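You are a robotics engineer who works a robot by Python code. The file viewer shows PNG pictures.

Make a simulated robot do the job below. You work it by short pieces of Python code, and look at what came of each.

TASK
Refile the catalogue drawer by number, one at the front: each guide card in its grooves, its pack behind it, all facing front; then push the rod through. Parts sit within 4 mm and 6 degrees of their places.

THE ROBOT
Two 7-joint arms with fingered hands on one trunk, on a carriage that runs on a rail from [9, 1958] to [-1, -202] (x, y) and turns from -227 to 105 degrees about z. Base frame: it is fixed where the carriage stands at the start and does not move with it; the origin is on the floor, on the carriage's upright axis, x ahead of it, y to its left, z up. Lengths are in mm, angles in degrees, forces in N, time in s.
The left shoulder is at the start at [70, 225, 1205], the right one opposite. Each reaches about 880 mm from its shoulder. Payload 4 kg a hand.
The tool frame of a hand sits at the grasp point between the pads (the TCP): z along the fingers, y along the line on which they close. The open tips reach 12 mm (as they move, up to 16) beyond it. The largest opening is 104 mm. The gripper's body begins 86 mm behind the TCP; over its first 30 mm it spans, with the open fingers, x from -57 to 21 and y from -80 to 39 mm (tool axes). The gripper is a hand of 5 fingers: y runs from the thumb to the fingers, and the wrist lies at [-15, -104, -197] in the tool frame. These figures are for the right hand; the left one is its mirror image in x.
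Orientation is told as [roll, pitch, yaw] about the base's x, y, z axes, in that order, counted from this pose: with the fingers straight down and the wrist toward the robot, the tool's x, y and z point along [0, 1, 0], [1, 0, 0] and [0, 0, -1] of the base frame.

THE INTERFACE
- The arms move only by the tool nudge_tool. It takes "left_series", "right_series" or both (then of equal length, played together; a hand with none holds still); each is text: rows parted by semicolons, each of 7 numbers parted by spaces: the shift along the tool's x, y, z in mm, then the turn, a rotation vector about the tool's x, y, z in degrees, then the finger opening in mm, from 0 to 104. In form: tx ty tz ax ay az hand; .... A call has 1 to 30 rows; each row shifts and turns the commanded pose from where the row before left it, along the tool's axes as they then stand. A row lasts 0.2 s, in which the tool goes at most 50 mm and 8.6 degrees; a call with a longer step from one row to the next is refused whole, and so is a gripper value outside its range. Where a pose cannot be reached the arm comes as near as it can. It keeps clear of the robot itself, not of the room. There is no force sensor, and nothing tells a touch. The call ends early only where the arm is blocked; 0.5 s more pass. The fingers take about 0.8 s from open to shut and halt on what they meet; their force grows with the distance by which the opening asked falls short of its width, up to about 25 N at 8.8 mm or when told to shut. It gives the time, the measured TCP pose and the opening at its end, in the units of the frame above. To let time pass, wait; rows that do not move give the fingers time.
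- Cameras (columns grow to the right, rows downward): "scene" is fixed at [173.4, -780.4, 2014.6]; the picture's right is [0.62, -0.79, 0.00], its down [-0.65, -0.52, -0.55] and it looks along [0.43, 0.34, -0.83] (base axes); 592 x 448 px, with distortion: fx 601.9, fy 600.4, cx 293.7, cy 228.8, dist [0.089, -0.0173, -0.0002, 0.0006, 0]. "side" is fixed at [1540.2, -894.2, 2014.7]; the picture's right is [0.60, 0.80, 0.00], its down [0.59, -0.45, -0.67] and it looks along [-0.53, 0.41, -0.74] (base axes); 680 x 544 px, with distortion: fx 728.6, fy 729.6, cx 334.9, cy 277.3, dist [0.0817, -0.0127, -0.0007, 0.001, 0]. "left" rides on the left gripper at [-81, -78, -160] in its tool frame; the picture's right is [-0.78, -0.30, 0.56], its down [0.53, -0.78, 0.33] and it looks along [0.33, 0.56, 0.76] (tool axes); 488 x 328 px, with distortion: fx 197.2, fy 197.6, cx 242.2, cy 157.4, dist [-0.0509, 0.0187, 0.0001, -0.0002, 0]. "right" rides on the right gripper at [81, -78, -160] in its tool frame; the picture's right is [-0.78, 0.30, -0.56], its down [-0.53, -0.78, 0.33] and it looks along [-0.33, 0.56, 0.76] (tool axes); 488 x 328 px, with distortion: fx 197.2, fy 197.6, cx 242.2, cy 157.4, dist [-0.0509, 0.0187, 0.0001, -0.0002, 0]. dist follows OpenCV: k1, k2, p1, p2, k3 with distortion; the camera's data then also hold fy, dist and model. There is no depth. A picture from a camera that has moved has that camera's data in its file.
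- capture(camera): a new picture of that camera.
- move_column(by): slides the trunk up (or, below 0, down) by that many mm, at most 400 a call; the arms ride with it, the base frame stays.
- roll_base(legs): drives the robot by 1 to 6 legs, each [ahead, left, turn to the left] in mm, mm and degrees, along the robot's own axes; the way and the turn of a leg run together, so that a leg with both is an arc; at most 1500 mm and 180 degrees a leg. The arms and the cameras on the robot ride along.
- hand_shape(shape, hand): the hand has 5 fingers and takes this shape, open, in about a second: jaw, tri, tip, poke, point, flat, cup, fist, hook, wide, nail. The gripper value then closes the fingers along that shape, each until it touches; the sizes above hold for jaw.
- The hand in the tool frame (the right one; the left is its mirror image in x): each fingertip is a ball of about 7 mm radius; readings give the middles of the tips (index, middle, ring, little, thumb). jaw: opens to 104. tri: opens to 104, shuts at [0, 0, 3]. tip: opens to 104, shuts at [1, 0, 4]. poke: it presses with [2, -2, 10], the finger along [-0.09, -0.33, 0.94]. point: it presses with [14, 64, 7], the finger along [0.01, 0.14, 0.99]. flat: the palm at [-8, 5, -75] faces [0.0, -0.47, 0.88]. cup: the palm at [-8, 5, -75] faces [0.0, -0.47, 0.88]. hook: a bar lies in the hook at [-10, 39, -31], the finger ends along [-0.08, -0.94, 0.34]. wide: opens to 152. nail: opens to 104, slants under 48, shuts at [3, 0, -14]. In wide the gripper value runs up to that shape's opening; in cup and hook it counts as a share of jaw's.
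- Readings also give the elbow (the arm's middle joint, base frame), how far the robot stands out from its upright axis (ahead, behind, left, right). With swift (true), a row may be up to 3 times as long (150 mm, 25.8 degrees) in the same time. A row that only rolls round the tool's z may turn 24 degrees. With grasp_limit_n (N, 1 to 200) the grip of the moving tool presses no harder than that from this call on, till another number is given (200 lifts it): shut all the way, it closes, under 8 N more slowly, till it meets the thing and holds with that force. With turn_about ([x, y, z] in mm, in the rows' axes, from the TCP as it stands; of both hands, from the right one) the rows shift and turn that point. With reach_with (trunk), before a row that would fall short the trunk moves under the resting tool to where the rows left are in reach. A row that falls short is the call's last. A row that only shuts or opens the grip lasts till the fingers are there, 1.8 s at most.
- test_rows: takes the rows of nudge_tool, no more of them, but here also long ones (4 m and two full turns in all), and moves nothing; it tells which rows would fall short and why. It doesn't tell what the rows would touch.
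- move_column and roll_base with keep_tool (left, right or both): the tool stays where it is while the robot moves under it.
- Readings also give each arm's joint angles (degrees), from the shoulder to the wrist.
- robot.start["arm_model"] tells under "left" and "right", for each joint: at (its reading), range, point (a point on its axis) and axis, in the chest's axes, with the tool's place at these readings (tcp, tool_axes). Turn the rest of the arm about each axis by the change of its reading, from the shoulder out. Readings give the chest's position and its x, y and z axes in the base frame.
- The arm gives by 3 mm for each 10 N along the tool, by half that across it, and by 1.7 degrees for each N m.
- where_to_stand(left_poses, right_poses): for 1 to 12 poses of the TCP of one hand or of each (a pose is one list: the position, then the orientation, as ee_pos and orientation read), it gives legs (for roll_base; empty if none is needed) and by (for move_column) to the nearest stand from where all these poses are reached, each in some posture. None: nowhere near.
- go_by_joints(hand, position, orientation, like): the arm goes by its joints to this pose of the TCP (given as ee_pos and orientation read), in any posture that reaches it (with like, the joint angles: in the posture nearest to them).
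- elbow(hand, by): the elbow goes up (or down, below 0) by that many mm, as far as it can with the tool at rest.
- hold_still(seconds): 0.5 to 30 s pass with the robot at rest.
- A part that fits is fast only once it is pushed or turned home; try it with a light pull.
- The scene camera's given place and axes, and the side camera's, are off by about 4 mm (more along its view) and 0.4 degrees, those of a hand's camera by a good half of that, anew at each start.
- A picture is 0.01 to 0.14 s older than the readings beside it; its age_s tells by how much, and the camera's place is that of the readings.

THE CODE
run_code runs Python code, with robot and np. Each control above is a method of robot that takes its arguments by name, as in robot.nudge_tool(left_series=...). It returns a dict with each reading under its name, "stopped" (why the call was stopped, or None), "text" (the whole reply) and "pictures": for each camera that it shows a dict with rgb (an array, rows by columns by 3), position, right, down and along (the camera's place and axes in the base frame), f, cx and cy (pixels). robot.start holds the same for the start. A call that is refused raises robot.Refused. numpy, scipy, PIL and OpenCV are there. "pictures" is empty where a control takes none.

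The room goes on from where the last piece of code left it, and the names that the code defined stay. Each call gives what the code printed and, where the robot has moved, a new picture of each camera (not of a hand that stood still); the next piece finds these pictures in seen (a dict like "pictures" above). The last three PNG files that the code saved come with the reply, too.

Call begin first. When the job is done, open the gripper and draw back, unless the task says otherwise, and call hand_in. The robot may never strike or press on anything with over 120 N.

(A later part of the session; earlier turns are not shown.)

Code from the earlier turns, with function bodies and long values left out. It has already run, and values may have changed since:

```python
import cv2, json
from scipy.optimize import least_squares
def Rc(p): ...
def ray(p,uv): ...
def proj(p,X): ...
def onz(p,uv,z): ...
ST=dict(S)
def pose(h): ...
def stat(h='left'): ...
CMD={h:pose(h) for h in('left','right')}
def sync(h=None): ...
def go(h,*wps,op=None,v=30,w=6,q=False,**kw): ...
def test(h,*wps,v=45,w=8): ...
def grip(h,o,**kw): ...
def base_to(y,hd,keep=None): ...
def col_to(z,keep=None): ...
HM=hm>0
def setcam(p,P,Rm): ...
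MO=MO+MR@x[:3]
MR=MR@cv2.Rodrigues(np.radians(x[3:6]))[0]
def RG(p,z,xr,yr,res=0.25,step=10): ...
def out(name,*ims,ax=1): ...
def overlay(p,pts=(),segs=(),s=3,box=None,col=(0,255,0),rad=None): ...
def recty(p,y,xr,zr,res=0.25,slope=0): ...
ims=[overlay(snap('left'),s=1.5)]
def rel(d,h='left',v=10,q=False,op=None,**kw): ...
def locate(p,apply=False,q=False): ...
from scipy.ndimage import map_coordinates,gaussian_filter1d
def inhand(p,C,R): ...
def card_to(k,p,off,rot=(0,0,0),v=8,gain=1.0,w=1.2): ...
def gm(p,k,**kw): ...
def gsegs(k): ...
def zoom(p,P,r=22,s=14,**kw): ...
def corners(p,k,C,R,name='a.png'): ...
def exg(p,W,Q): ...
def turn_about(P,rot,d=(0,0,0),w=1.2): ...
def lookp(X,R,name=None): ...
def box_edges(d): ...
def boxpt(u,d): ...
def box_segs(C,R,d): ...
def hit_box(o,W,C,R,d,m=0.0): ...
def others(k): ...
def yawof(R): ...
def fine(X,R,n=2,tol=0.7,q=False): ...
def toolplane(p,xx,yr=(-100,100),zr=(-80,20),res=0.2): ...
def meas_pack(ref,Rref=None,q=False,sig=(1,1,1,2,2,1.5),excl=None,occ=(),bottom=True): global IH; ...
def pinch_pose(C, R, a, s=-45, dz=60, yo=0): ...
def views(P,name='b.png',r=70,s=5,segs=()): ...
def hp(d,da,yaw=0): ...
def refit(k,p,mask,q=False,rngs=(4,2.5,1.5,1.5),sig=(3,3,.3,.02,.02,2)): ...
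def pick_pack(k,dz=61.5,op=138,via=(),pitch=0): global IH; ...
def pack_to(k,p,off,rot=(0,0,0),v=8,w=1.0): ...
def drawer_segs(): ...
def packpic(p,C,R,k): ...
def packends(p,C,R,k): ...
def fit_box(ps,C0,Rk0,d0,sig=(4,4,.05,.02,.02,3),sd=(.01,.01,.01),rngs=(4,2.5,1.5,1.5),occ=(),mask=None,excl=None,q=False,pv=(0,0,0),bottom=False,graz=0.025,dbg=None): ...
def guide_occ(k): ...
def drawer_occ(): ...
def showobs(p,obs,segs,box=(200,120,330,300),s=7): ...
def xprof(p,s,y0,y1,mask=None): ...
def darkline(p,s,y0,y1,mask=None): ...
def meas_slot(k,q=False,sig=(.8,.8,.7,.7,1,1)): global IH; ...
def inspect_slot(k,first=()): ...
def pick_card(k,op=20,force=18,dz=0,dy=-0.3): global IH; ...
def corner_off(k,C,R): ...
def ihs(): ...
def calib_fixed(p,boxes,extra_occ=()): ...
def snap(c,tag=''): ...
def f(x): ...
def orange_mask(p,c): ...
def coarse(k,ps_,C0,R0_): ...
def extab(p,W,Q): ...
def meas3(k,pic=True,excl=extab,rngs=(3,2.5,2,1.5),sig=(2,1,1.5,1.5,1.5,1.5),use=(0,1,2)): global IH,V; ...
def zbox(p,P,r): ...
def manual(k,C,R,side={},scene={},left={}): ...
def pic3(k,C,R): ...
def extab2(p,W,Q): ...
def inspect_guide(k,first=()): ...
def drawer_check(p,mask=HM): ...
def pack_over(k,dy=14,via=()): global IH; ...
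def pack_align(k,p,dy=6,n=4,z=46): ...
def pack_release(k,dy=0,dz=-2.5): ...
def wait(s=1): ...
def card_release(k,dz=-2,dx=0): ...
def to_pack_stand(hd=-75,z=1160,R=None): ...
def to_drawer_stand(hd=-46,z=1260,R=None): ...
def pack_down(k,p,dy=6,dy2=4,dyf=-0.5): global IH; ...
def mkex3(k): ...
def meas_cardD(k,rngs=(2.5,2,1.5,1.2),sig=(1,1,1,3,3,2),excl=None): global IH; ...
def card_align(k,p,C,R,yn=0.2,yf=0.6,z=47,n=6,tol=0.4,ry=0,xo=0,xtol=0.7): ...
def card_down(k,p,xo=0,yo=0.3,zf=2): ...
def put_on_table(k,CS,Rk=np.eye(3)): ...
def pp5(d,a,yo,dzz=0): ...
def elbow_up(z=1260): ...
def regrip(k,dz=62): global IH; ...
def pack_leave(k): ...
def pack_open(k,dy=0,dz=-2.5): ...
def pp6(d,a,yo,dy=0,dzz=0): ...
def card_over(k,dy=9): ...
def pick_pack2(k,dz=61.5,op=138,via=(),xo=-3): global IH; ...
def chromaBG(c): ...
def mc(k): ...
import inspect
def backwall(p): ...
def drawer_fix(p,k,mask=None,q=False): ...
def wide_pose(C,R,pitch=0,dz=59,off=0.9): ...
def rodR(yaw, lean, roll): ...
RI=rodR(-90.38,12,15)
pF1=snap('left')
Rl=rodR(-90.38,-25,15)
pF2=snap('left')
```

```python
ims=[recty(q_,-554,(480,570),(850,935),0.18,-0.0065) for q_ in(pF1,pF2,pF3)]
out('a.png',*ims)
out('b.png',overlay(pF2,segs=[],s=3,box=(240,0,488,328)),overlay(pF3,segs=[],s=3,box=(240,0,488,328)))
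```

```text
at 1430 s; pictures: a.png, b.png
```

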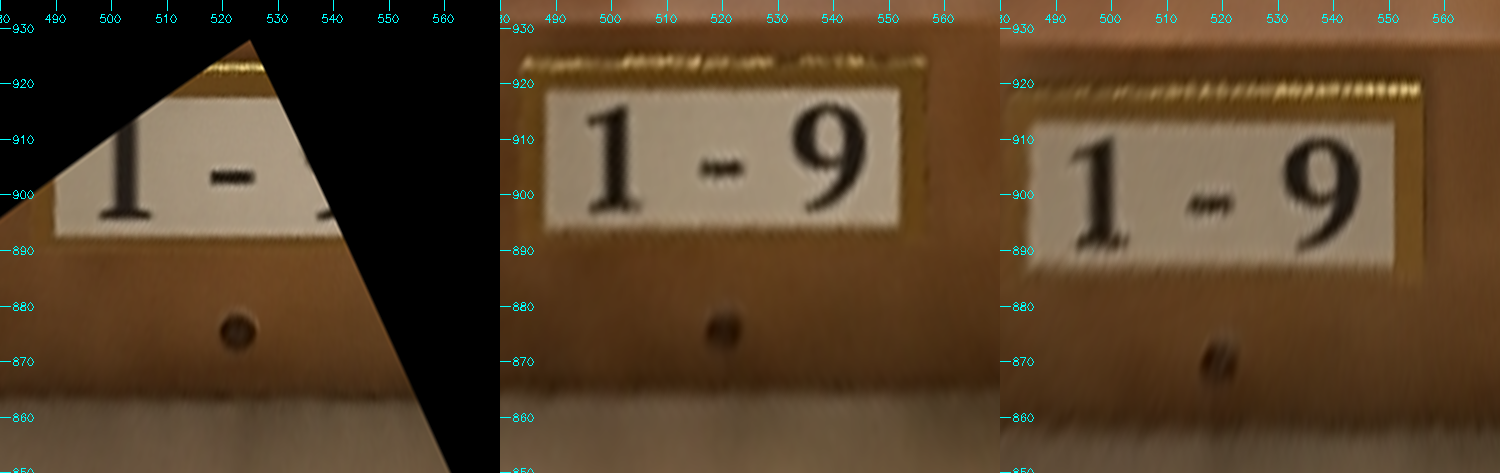

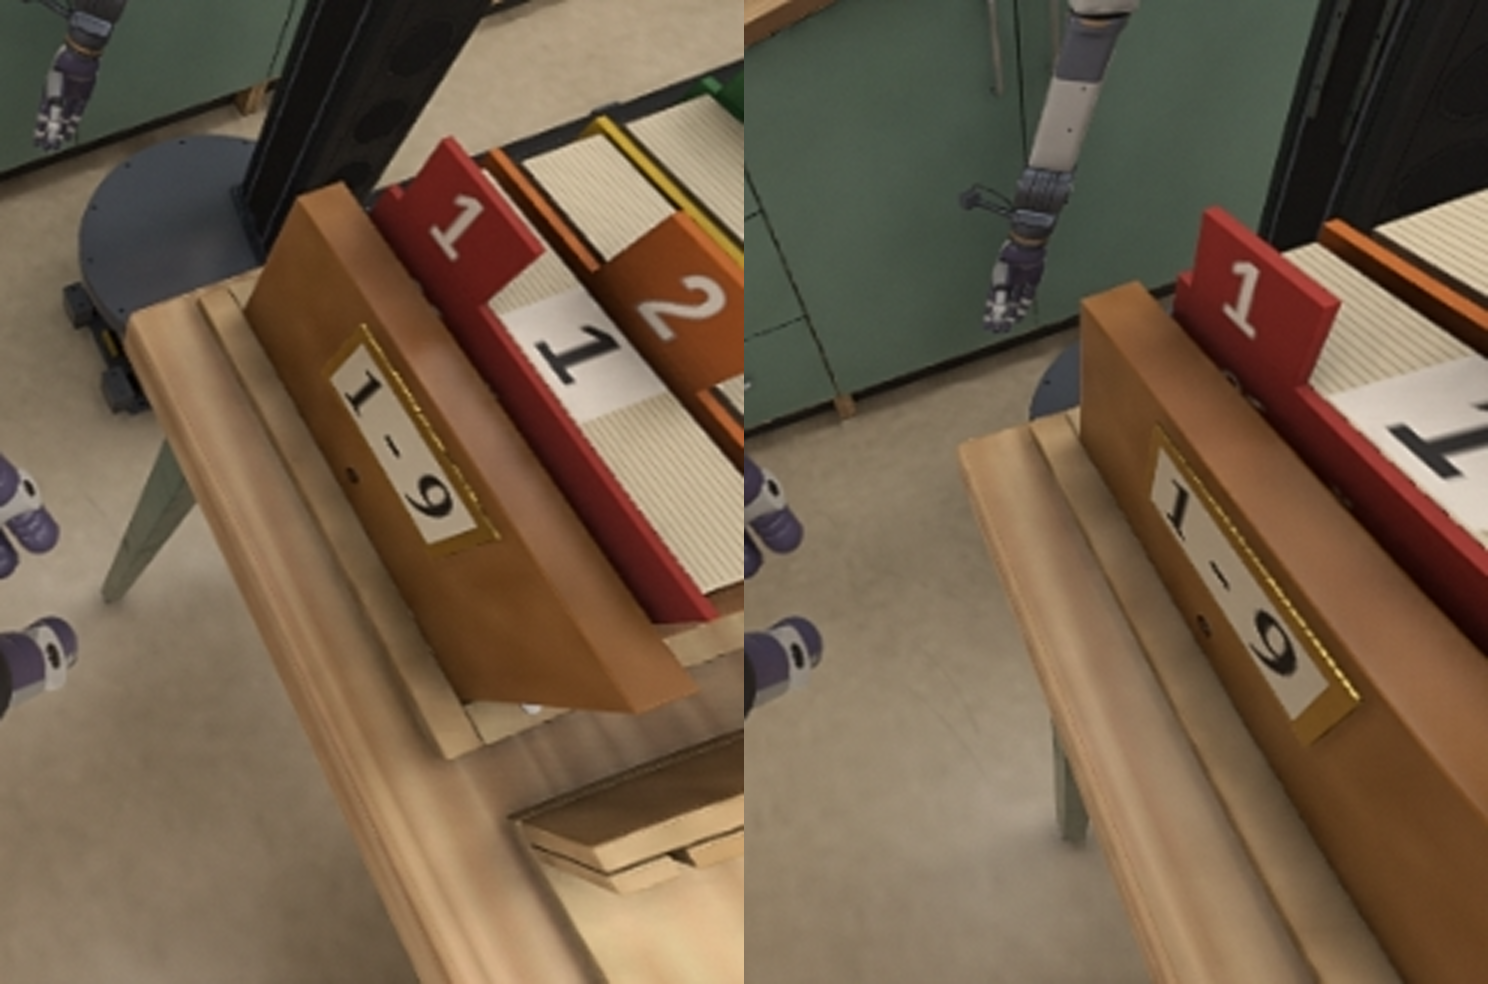

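```python
r=go('left',([520,-720,920],RI),([560,-720,1040],RI),([680,-600,1060],rodR(-45,6,10)),v=22,q=True)
base_to(-200,-73,keep='left')
r=go('left',([760,-400,1060],rodR(0,6,0)),([800,-250,1050],rodR(0,12,0)),v=25)
base_to(-130,-73,keep='left');col_to(1140,keep='left')
RP=rodR(0,12,0)
test('left',([880,-169,960],RP),([905,-169,930],RP),([905,-169,884],RP))
```

```text
[]
left t=1439 [ 678.5 -605.3 1059.5] [   6.     9.9 -135. ] open 19.1 q [ 91.  63. -74.  54. 104. -90. -71.] elb [ 567. -281. 1200.] base [2.2, -199.7, -73.1] chest z 1189.8
left t=1443 [ 798.6 -248.5 1049.8] [ 11.8  -0.1 -90.1] open 19.1 q [ 88. 116. -80.  76. 115. -70. -63.] elb [ 497.   13. 1197.] base [2.2, -199.6, -73.1] chest z 1190.0
   err [-1.4  1.5 -0.2] [-0.1  0.2 -0.1]
[]
left t=1445 [ 797.8 -253.9 1050.9] [ 11.8  -0.1 -90.2] open 19.1 q [ 86. 109. -78.  77. 112. -66. -56.] elb [ 522.   47. 1203.] base [-0.4, -131.7, -73.5] chest z 1189.1
left t=1446 [ 798.6 -253.5 1051.3] [ 11.8   0.  -90.1] open 19.1 q [ 86. 107. -68.  75. 108. -75. -53.] elb [ 532.   35. 1151.] base [-0.4, -132.0, -73.5] chest z 1141.2
every row is in reach
left fingertips at the last pose, as now bent (base frame): [[897.0, -186.0, 878.0], [914.0, -186.0, 881.0], [918.0, -162.0, 942.0], [927.0, -161.0, 951.0], [905.0, -151.0, 880.0]]
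at 1446 s; pictures: scene, right, left, side
```

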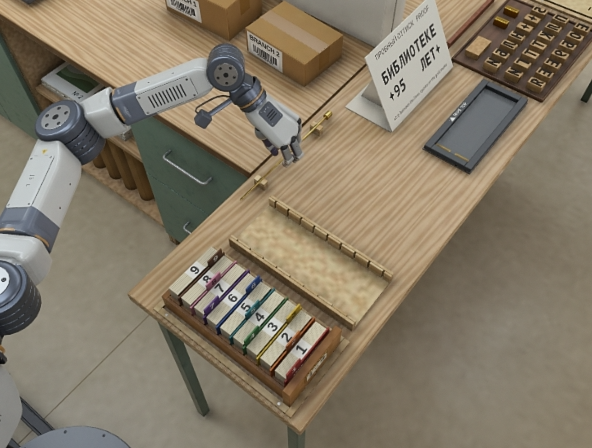

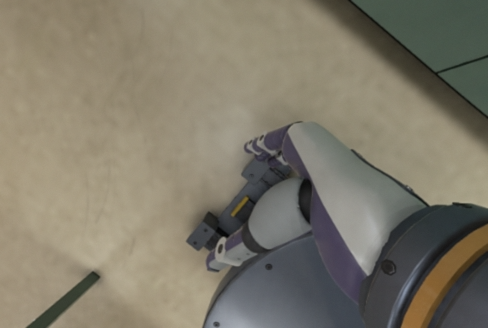

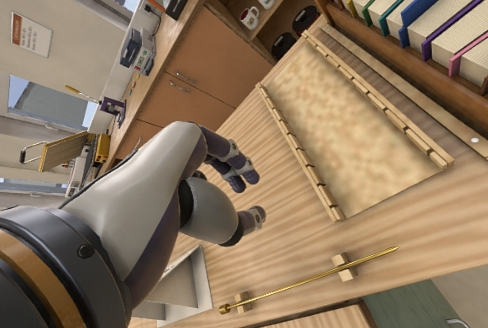

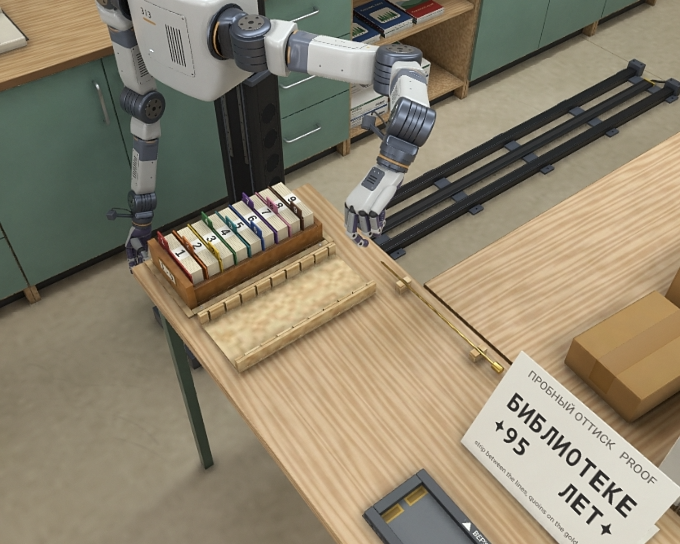

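```python
def loc2(p,q=False):
    try: locate(p,True,q=q)
    except IndexError: 
        setcam(p,p['X']+p['R']@MO,p['R']@MR);print('  no features')
r=go('left',([870,-245,935],RP),v=20,q=True);wait(0.8);pA=snap('left');loc2(pA);sA=snap('side')
r=go('left',([900,-169,925],RP),v=15);wait(0.8);pB=snap('left');loc2(pB)
out('a.png',RG(pA,883,(730,1110),(-195,-145),0.25),RG(pB,883,(730,1110),(-195,-145),0.25),RG(sA,883,(730,1110),(-195,-145),0.25),ax=0)
out('b.png',overlay(pA,s=3))
```

```text
loc n=76 near=0 TCP [868.87, -245.23, 934.19] reading [868.5, -244.6, 933.6] drot [-0.07, 0.02, -0.01] sig [0.8, 0.5, 0.71, 0.03, 0.04, 0.03]
left t=1450 [ 899.4 -169.3  924. ] [ 11.8  -0.1 -90.2] open 19.1 q [ 84.  96. -93.  33. 134. -71. -91.] elb [ 558.  -27. 1139.] base [-0.4, -132.0, -73.5] chest z 1141.3
   err [-0.6 -0.3 -1. ] [-0.1  0.2 -0.2]
  loc n=71 near=0 TCP [900.42, -168.1, 924.29] reading [899.2, -169.7, 924.0] drot [0.03, -0.06, -0.04] sig [0.69, 0.39, 0.61, 0.03, 0.04, 0.02]
at 1451 s; pictures: scene, left, side, a.png, b.png
```

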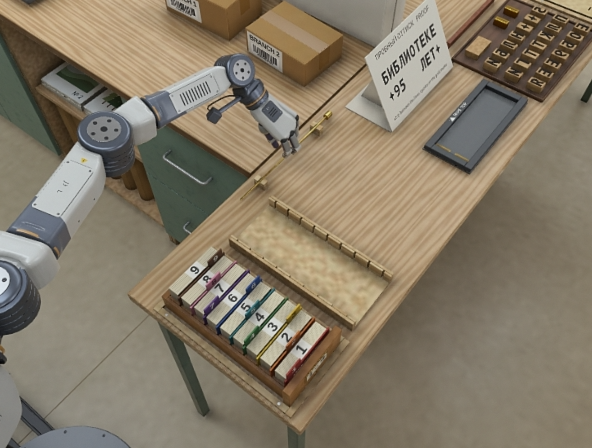

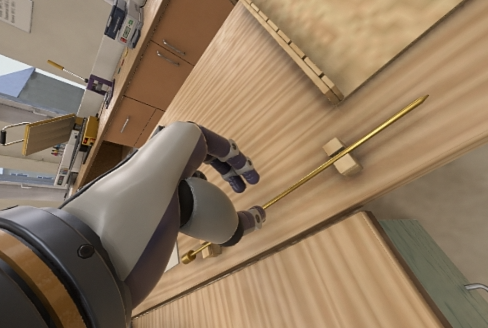

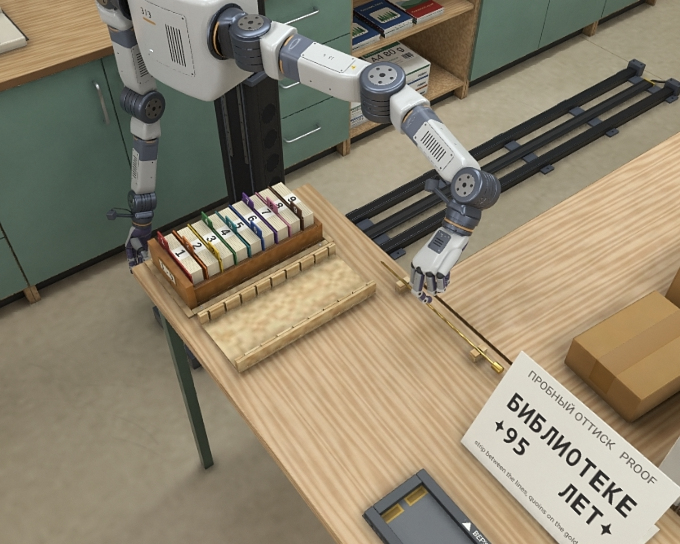

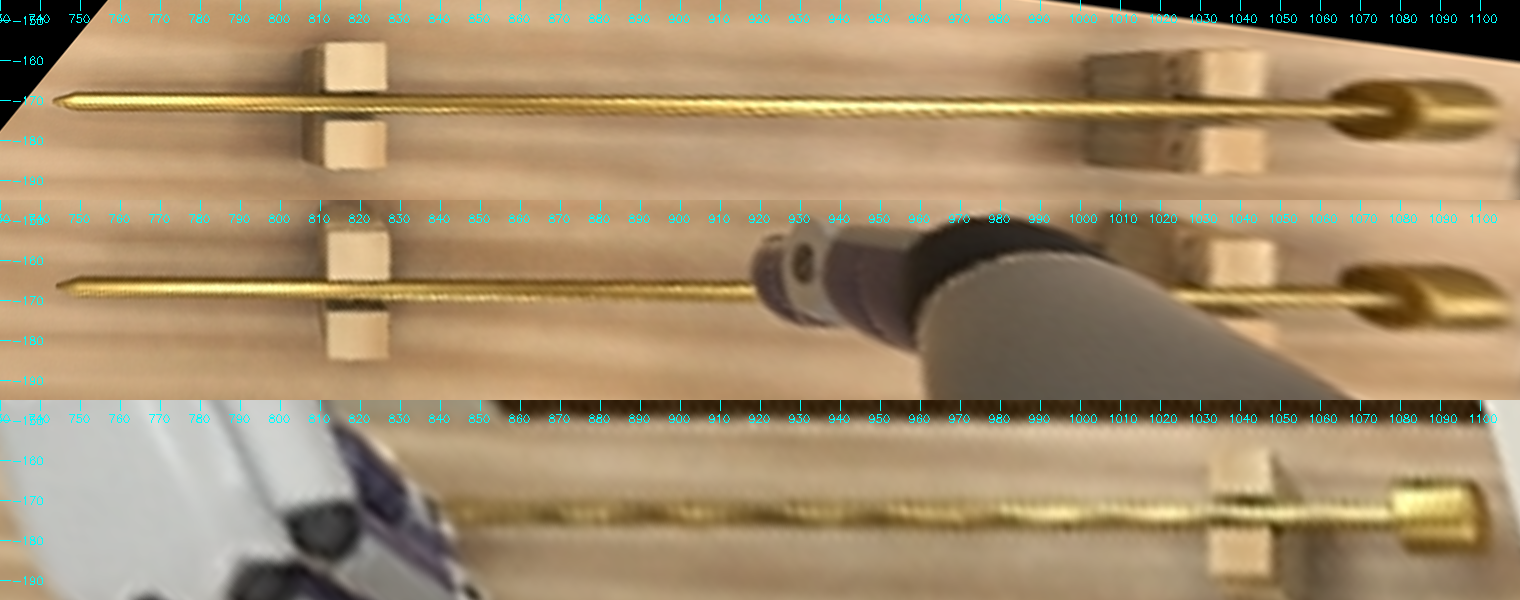

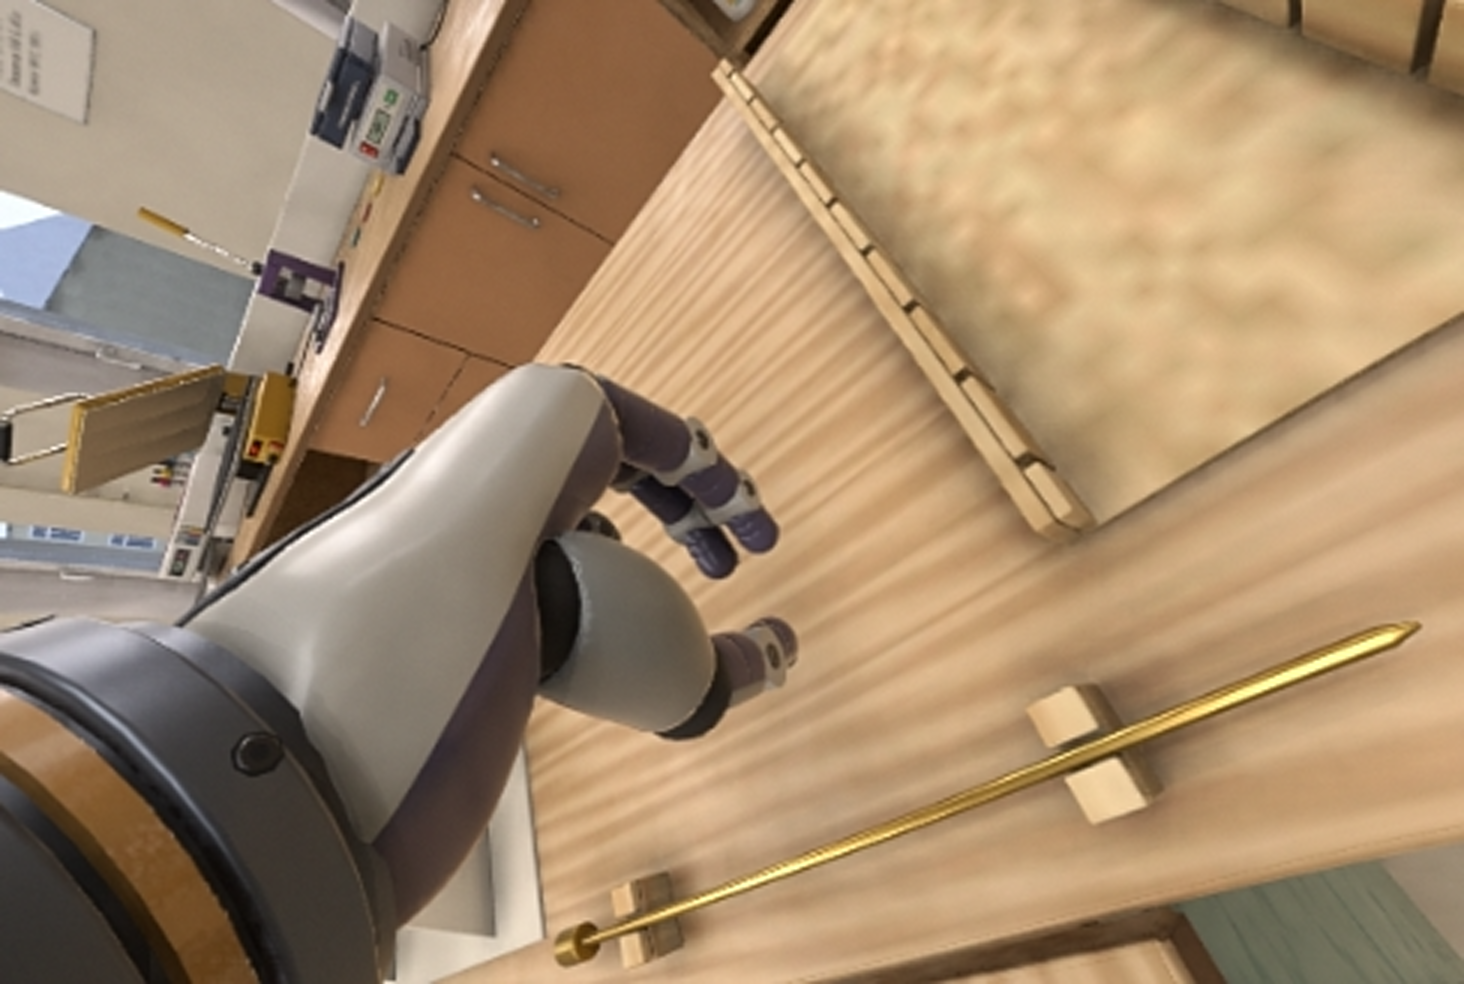

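```python
def brass(p):
    a=p['rgb'].astype(np.float32);a=cv2.GaussianBlur(a,(0,0),0.4)
    return (a[...,1]-a[...,2])/(a.sum(2)+20)
def rod_obs(p,A,B,rng=5,n=14,mask=None,thr=0.025,ts=None):
    # centre-line points (pixels) of the brass ridge near the segment A-B
    F=brass(p);obs=[];h,w=F.shape
    for t in (np.linspace(0,1,n) if ts is None else ts):
        P=A+t*(B-A);
        if (P-p['position'])@Rc(p)[2]<20: continue
        u=proj(p,P)[0];d=proj(p,P+(B-A)*0.01)[0]-u;d/=np.linalg.norm(d);nn=np.array([-d[1],d[0]])
        if u.min()<4 or u[0]>w-5 or u[1]>h-5: continue
        if mask is not None and mask[int(u[1]),int(u[0])]: continue
        pw=np.linalg.norm(proj(p,P+2.3*np.cross((B-A)/np.linalg.norm(B-A),(P-p['position'])/np.linalg.norm(P-p['position'])))[0]-u)
        s=np.arange(-rng-pw-3,rng+pw+3.01,0.1);l=np.linspace(-3,3,9)
        U=u+s[:,None,None]*nn+l[None,:,None]*d
        pr=map_coordinates(F,[U[...,1],U[...,0]],order=3,mode='nearest').mean(1)
        sm=gaussian_filter1d(pr,max(pw,0.6)*7);j=np.where(np.abs(s)<=rng,sm,-9).argmax();e=int((pw+2)*10)
        if j-e-8<0 or j+e+8>=len(s): continue
        b1=pr[j-e-8:j-e].mean();b2=pr[j+e:j+e+8].mean();seg=pr[j-e:j+e+1]-np.linspace(b1,b2,2*e+1)
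        if seg.max()<thr or abs(b1-b2)>0.5*seg.max(): continue
        wv=np.clip(seg,0,0.6*seg.max())-0.15*seg.max();wv=np.maximum(wv,0);c=(wv*s[j-e:j+e+1]).sum()/wv.sum()
        obs.append((t,u+c*nn,c))
    return obs
def fit_line(items,A,B,sig=5,q=False):
    # items: (p,obs,sigma px); returns the ends moved across the axis
    ax=(B-A)/np.linalg.norm(B-A);e1=np.cross([0,0,1.],ax);e1/=np.linalg.norm(e1);e2=np.cross(ax,e1)
    rays=[(ray(p,o[1]),sg,p['f'] if 'f' in p else 200) for p,obs,sg in items for o in obs]
    def ends(x): return A+x[0]*e1+x[1]*e2,B+x[2]*e1+x[3]*e2
    def res(x):
        a,b=ends(x);r=[]
        for (o,d),sg,f in rays:
            nn=np.cross(b-a,d);nn/=np.linalg.norm(nn);r.append((a-o)@nn/sg)
        return np.array(r)
    s=least_squares(lambda x:np.r_[res(x),x/sig],np.zeros(4),loss='soft_l1');a,b=ends(s.x)
    if not q:
        r=res(s.x);i=0;o=[]
        for p,obs,sg in items: o.append((len(obs),round(float(np.median(r[i:i+len(obs)])*sg),2) if obs else None));i+=len(obs)
        print('  line',a.round(1),b.round(1),'per view (n, median mm)',o)
    return a,b
A=np.array([755,-170.,881]);B=np.array([1075,-172.5,881]);sc=snap('scene');sB=snap('side')
its=[(pA,rod_obs(pA,A,B,n=30),.5),(pB,rod_obs(pB,A,B,n=30,mask=HM),.5),(sA,rod_obs(sA,A,B,n=30,rng=3),.7),(sc,rod_obs(sc,A,B,n=30,rng=3),.7)]
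fit_line(its,A,B);fit_line([its[0],its[2]],A,B);fit_line([its[2],its[3]],A,B);fit_line(its[:2],A,B);fit_line(its[1:3],A,B)
print(pB['position'],pA['position'])
ims=[]
for (p_,ob,_),bx in zip(its,[(170,180,488,328),(170,80,488,280),(370,250,520,385),(225,95,345,210)]):
    im=overlay(p_,s=4,box=bx)
    for o in ob: cv2.circle(im,tuple((((o[1]-bx[:2]+.5)*4-.5)).astype(int)),1,(255,0,255),-1)
    ims.append(im)
out('a.png',*ims[:2],ax=0);out('b.png',*ims[2:])
```

```text
line [ 755.  -169.2  877.4] [1075.  -171.1  877.1] per view (n, median mm) [(18, 1.12), (18, -0.59), (21, -0.17), (20, -0.81)]
  line [ 755.  -170.1  881.2] [1075.  -172.8  878.6] per view (n, median mm) [(18, -0.02), (21, -0.04)]
  line [ 755.  -169.7  880.1] [1075.  -169.6  874.3] per view (n, median mm) [(21, 0.06), (20, -0.28)]
  line [ 755.  -170.1  873.6] [1075.  -172.6  872.9] per view (n, median mm) [(18, 0.02), (18, -0.03)]
  line [ 755.  -168.2  878.3] [1075.  -171.3  876.2] per view (n, median mm) [(18, -0.02), (21, -0.04)]
[ 792.1  -93.8 1063.1] [ 760.7 -170.7 1073.1]
Traceback (most recent call last):
  File "code226", line 49, in <module>
    out('a.png',*ims[:2],ax=0);out('b.png',*ims[2:])
                               ~~~^^^^^^^^^^^^^^^^^^
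  File "code23", line 28, in out
    def out(name,*ims,ax=1): Image.fromarray(np.concatenate(ims,ax)).save(name)
                                             ~~~~~~~~~~~~~~^^^^^^^^
ValueError: all the input array dimensions except for the concatenation axis must match exactly, but along dimension 0, the array at index 0 has size 540 and the array at index 1 has size 460
at 1451 s; pictures: a.png
```

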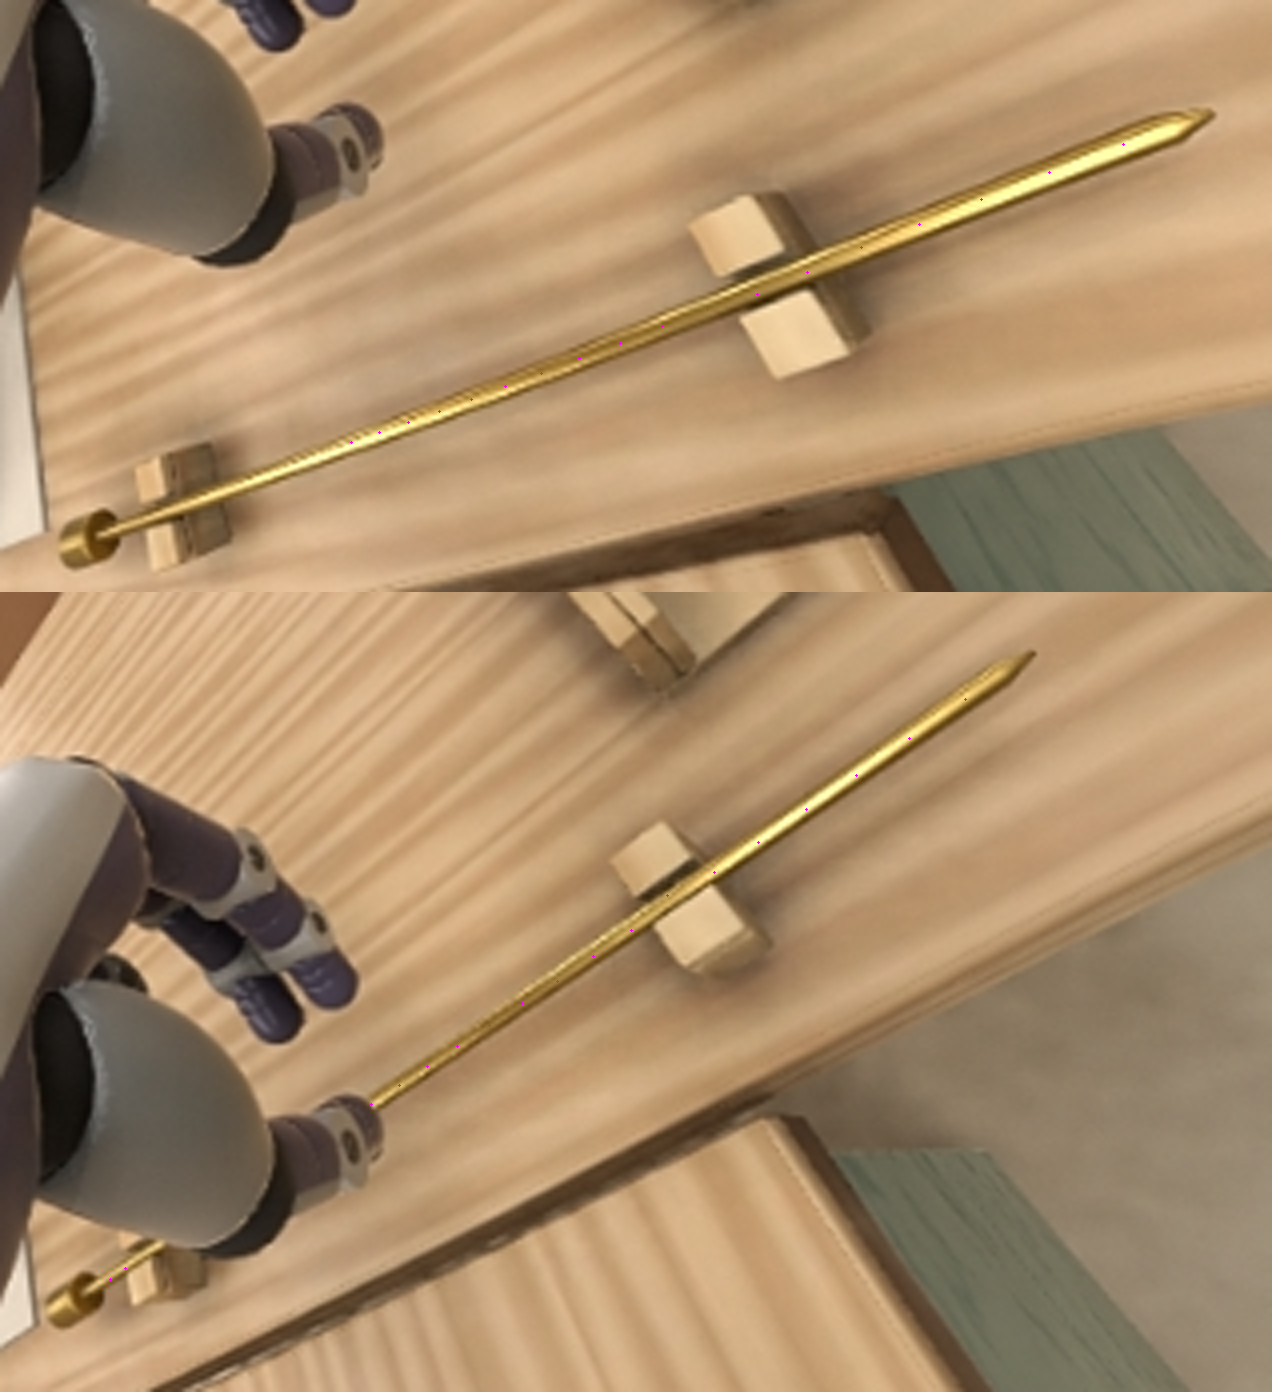

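```python
def rodat(x): return np.array([x,-169.8-(x-755)*0.0066,878.])
c=dict(pB)
for x,lean in((875,0),(890,8),(900,10),(905,12),(912,13),(920,15),(935,20)):
    Rt=rodR(-0.38,lean,0);Xt=rodat(x)+[0,0,2];setcam(c,Xt+Rt@MO,Rt@MR)
    print(x,lean,proj(c,rodat(743))[0].round(),proj(c,rodat(723))[0].round(),proj(c,rodat(1090))[0].round(),(c['position']-rodat(743)).round())
# straight-sided check of rod position from picture B with z fixed
for p_,ob in((pA,its[0][1]),(pB,its[1][1])):
    P=np.array([onz(p_,o[1],878) for o in ob]);k_=np.polyfit(P[:,0],P[:,1],1);print(np.polyval(k_,[755,905,1075]).round(1))
```

```text
875 0 [387. 114.] [414.  97.] [124. 270.] [ 54.  74. 160.]
890 8 [408.  85.] [443.  61.] [151. 265.] [ 48.  74. 148.]
900 10 [425.  68.] [464.  40.] [158. 262.] [ 53.  74. 144.]
905 12 [434.  56.] [478.  23.] [164. 260.] [ 53.  74. 140.]
912 13 [448.  42.] [500.   3.] [169. 258.] [ 58.  74. 138.]
920 15 [468.  20.] [535. -32.] [175. 256.] [ 61.  74. 134.]
935 20 [525. -51.] [ 686. -186.] [189. 251.] [ 65.  74. 124.]
[-170.  -171.3 -172.7]
[-168.5 -169.4 -170.5]
at 1451 s; pictures: none, as the robot has not moved
```

```python
RP=rodR(-0.38,12,0);XG=np.array([905,-170.6,880.])
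sync('left');r=go('left',(XG+[0,0,18],RP),v=8,q=True);wait(0.7)
def rod_rel(z=878):
    p=snap('left');loc2(p,q=True);ob=rod_obs(p,rodat(755),rodat(885),n=14,mask=HM)
    P=np.array([onz(p,o[1],z) for o in ob]);k_=np.polyfit(P[:,0],P[:,1],1);y=np.polyval(k_,905)
    print('TCP',p['X'],'reading',pose('left')[0],'rod y',round(y,1),'yaw',round(np.degrees(k_[0]),2),'n',len(ob));return p,y
p,y=rod_rel()
CMD['left']=(p['X'],p['R']);go('left',([905,y-0.3,880.3],RP),v=5,q=True);wait(0.8)
p,y=rod_rel();stat();print(ST['left_fingertips'])
ps=snap('side');out('a.png',overlay(p,s=6,box=(190,130,320,260),segs=[(rodat(800),rodat(1000))]),overlay(ps,s=6,box=(365,245,495,375)))
```

```text
TCP [ 905.9 -168.4  899.2] reading [ 905.6 -170.1  898.8] rod y -170.0 yaw -0.42 n 14
TCP [ 905.9 -169.3  879.3] reading [ 905.6 -171.7  879.3] rod y -168.9 yaw -0.52 n 14
left t=1455 [ 905.6 -171.7  879.3] [ 12.2   0.1 -90.2] open 19.1 q [  79.   91. -106.   28.  153.  -67.  -99.] elb [ 567.  -48. 1134.] base [-0.4, -132.0, -73.5] chest z 1141.3
[[-9.4, 16.7, 4.2], [9.3, 16.4, 3.4], [25.5, -6.4, -55.6], [36.4, -7.7, -62.6], [-0.3, -17.4, 2.6]]
at 1455 s; pictures: scene, left, side, a.png
```

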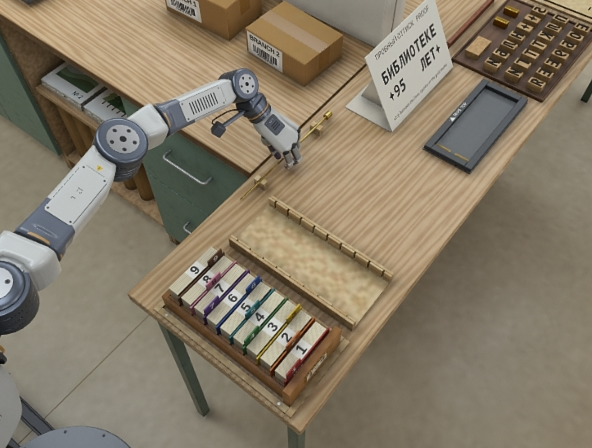

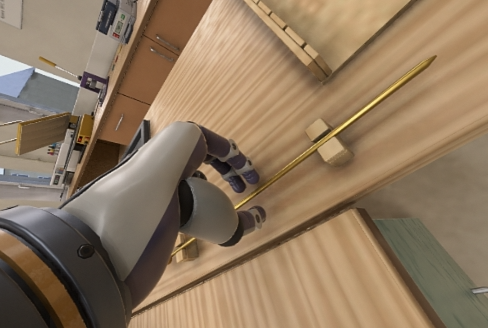

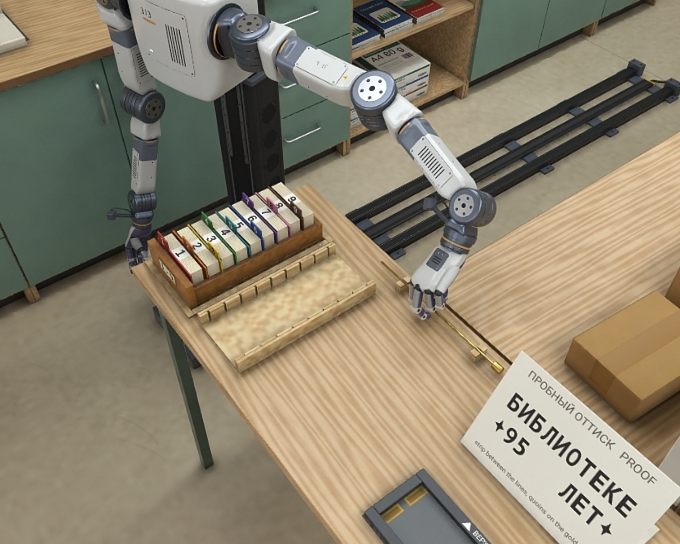

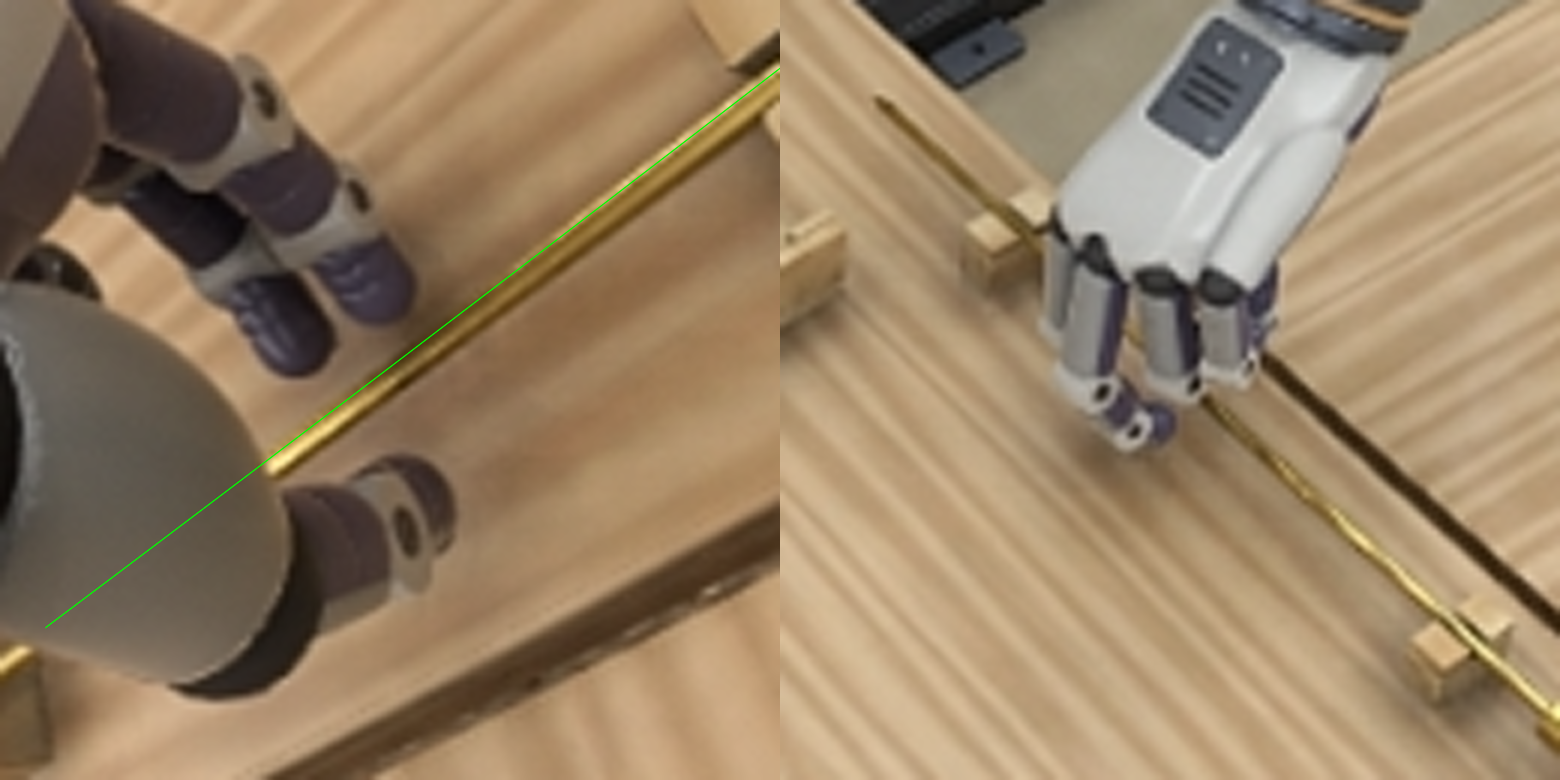

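```python
rel([0,0.3,0.6],v=2,q=True);wait(0.4)
grip('left',0,grasp_limit_n=18);wait(0.8);print(ST['left_fingertips']);p0=snap('left');loc2(p0)
rel([0,0,5],v=1.5,q=True);wait(1.0);print(ST['left_fingertips'],ST['left_opening']);stat()
p=snap('left');loc2(p);ps=snap('side');sc=snap('scene')
A=rodat(750)+[0,0,5];B=rodat(1075)+[0,0,5]
its=[(p,rod_obs(p,A,B,n=40,mask=HM,rng=8),.6),(ps,rod_obs(ps,A,B,n=40,rng=4),.7),(sc,rod_obs(sc,A,B,n=40,rng=3),.7)]
a,b=fit_line(its,A,B)
out('a.png',overlay(p,s=4,box=(160,30,488,280),segs=[(a,b)]));out('b.png',overlay(ps,s=6,box=(365,245,525,385),segs=[(a,b)]))
```

```text
opening 0.0
[[-7.5, 4.2, 3.5], [8.8, 3.5, 2.3], [24.7, -6.0, -63.9], [35.9, -6.9, -70.0], [0.1, -0.7, 1.6]]
  loc n=53 near=0 TCP [905.15, -168.83, 880.17] reading [905.1, -171.1, 880.1] drot [0.12, 0.13, -0.15] sig [0.74, 0.36, 0.65, 0.03, 0.04, 0.03]
[[-7.5, 4.2, 3.5], [8.8, 3.5, 2.3], [25.3, -4.7, -66.0], [37.0, -5.4, -70.9], [0.1, -0.7, 1.6]] 0.0
left t=1460 [ 905.4 -171.7  884.3] [ 12.2   0.1 -90.1] open 0.0 q [  80.   92. -105.   28.  151.  -67.  -99.] elb [ 563.  -45. 1136.] base [-0.4, -132.0, -73.5] chest z 1141.3
  loc n=58 near=0 TCP [905.58, -169.62, 884.69] reading [905.4, -171.7, 884.3] drot [0.14, 0.09, -0.12] sig [0.74, 0.35, 0.65, 0.03, 0.04, 0.02]
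  line [ 750.  -174.   903.6] [1075.  -171.6  874.4] per view (n, median mm) [(6, -0.08), (32, 0.17), (26, -0.11)]
at 1460 s; pictures: scene, left, side, a.png, b.png
```

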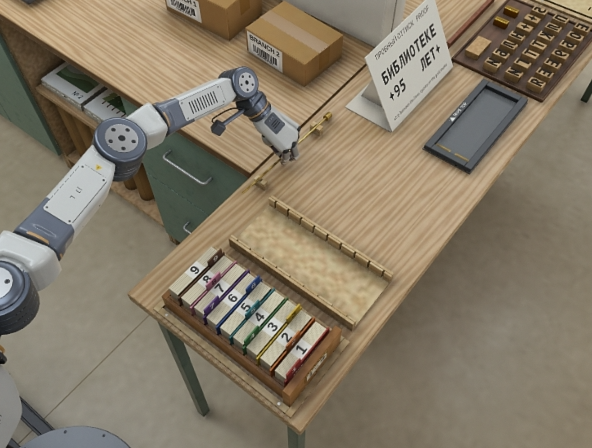

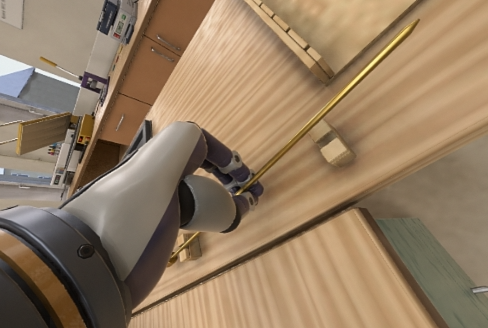

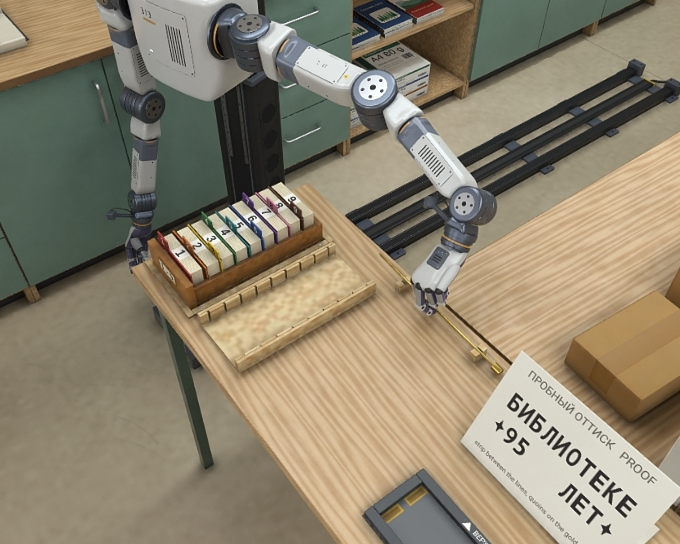

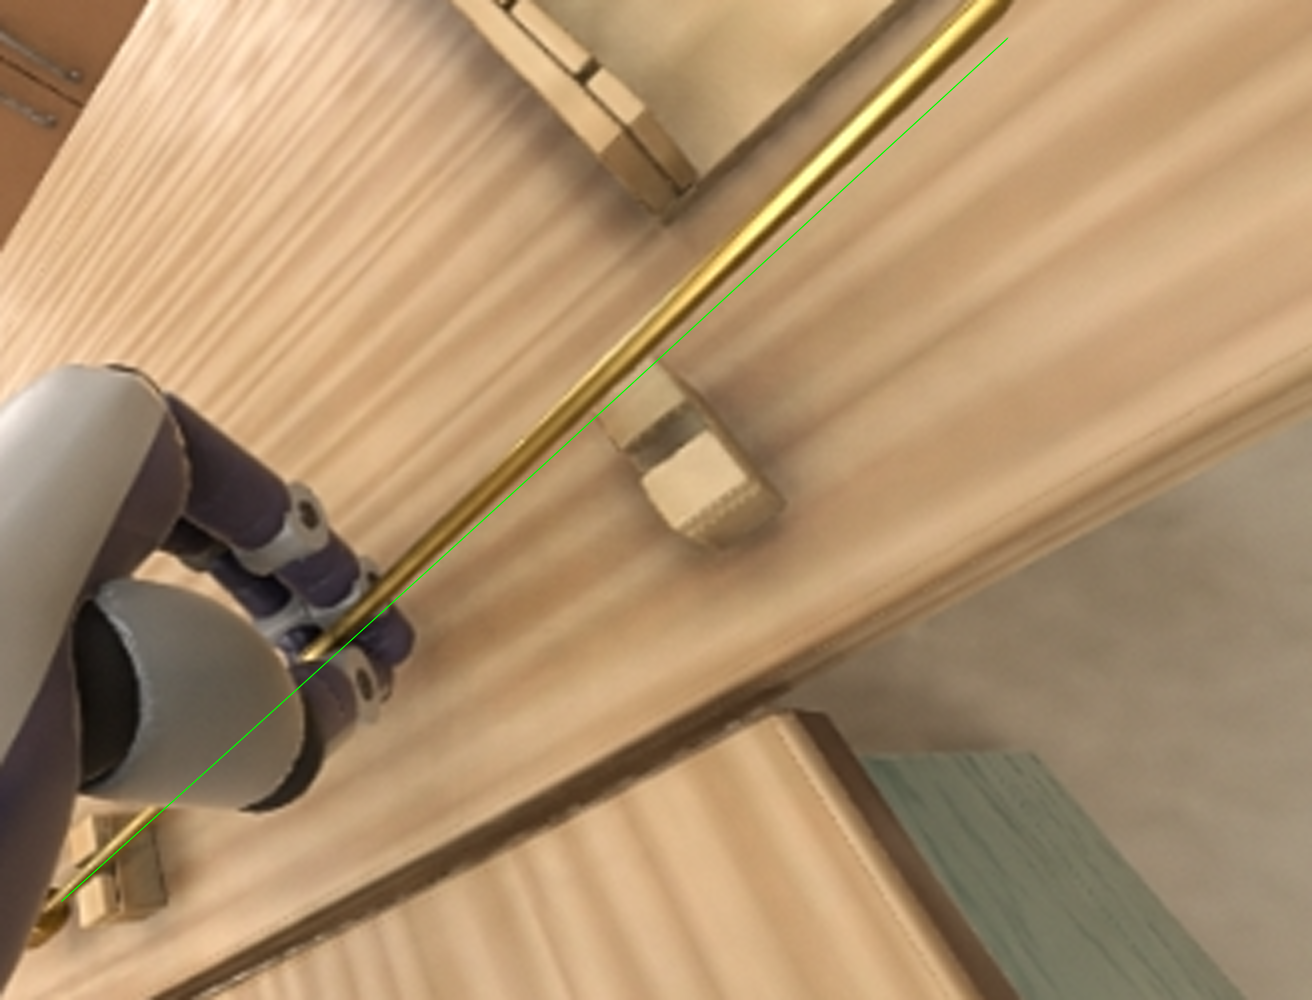

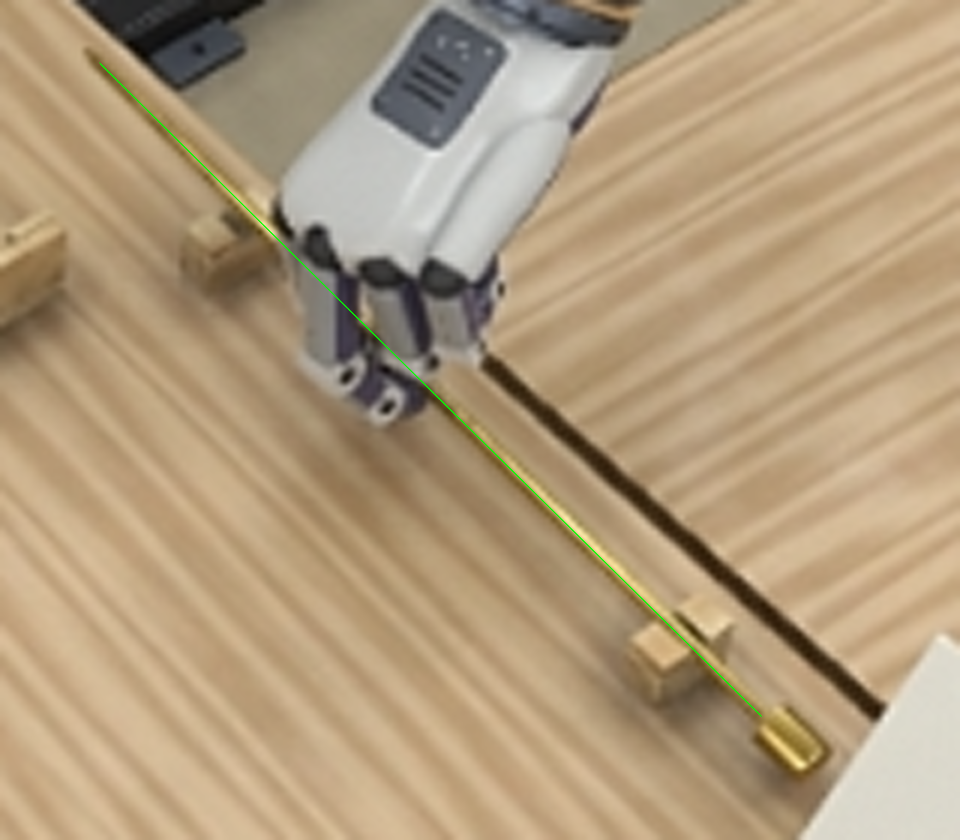

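```python
rel([0,0,-8.5],v=2,q=True);wait(0.8);stat()
p=snap('left');loc2(p);ps=snap('side');sc=snap('scene')
A=rodat(750)+[0,0,4];B=rodat(1075)
its=[(p,rod_obs(p,A,B,n=40,mask=HM,rng=10),.6),(ps,rod_obs(ps,A,B,n=40,rng=4),.7),(sc,rod_obs(sc,A,B,n=40,rng=3),.7)]
a,b=fit_line(its,A,B)
out('a.png',overlay(p,s=6,box=(220,70,400,230)))
out('b.png',overlay(p0,s=6,box=(220,70,400,230)))
```

```text
left t=1462 [ 905.  -170.8  875.4] [ 12.2   0.1 -90.1] open 0.0 q [  78.   91. -107.   27.  155.  -67. -100.] elb [ 562.  -50. 1133.] base [-0.4, -132.0, -73.5] chest z 1141.3
  loc n=60 near=0 TCP [905.39, -169.68, 875.85] reading [905.0, -170.8, 875.4] drot [0.12, 0.12, -0.13] sig [0.73, 0.32, 0.58, 0.03, 0.04, 0.02]
  line [ 750.  -176.4  889.6] [1075.  -172.7  877.9] per view (n, median mm) [(18, 0.06), (32, 0.12), (23, -0.29)]
at 1462 s; pictures: scene, left, side, a.png, b.png
```

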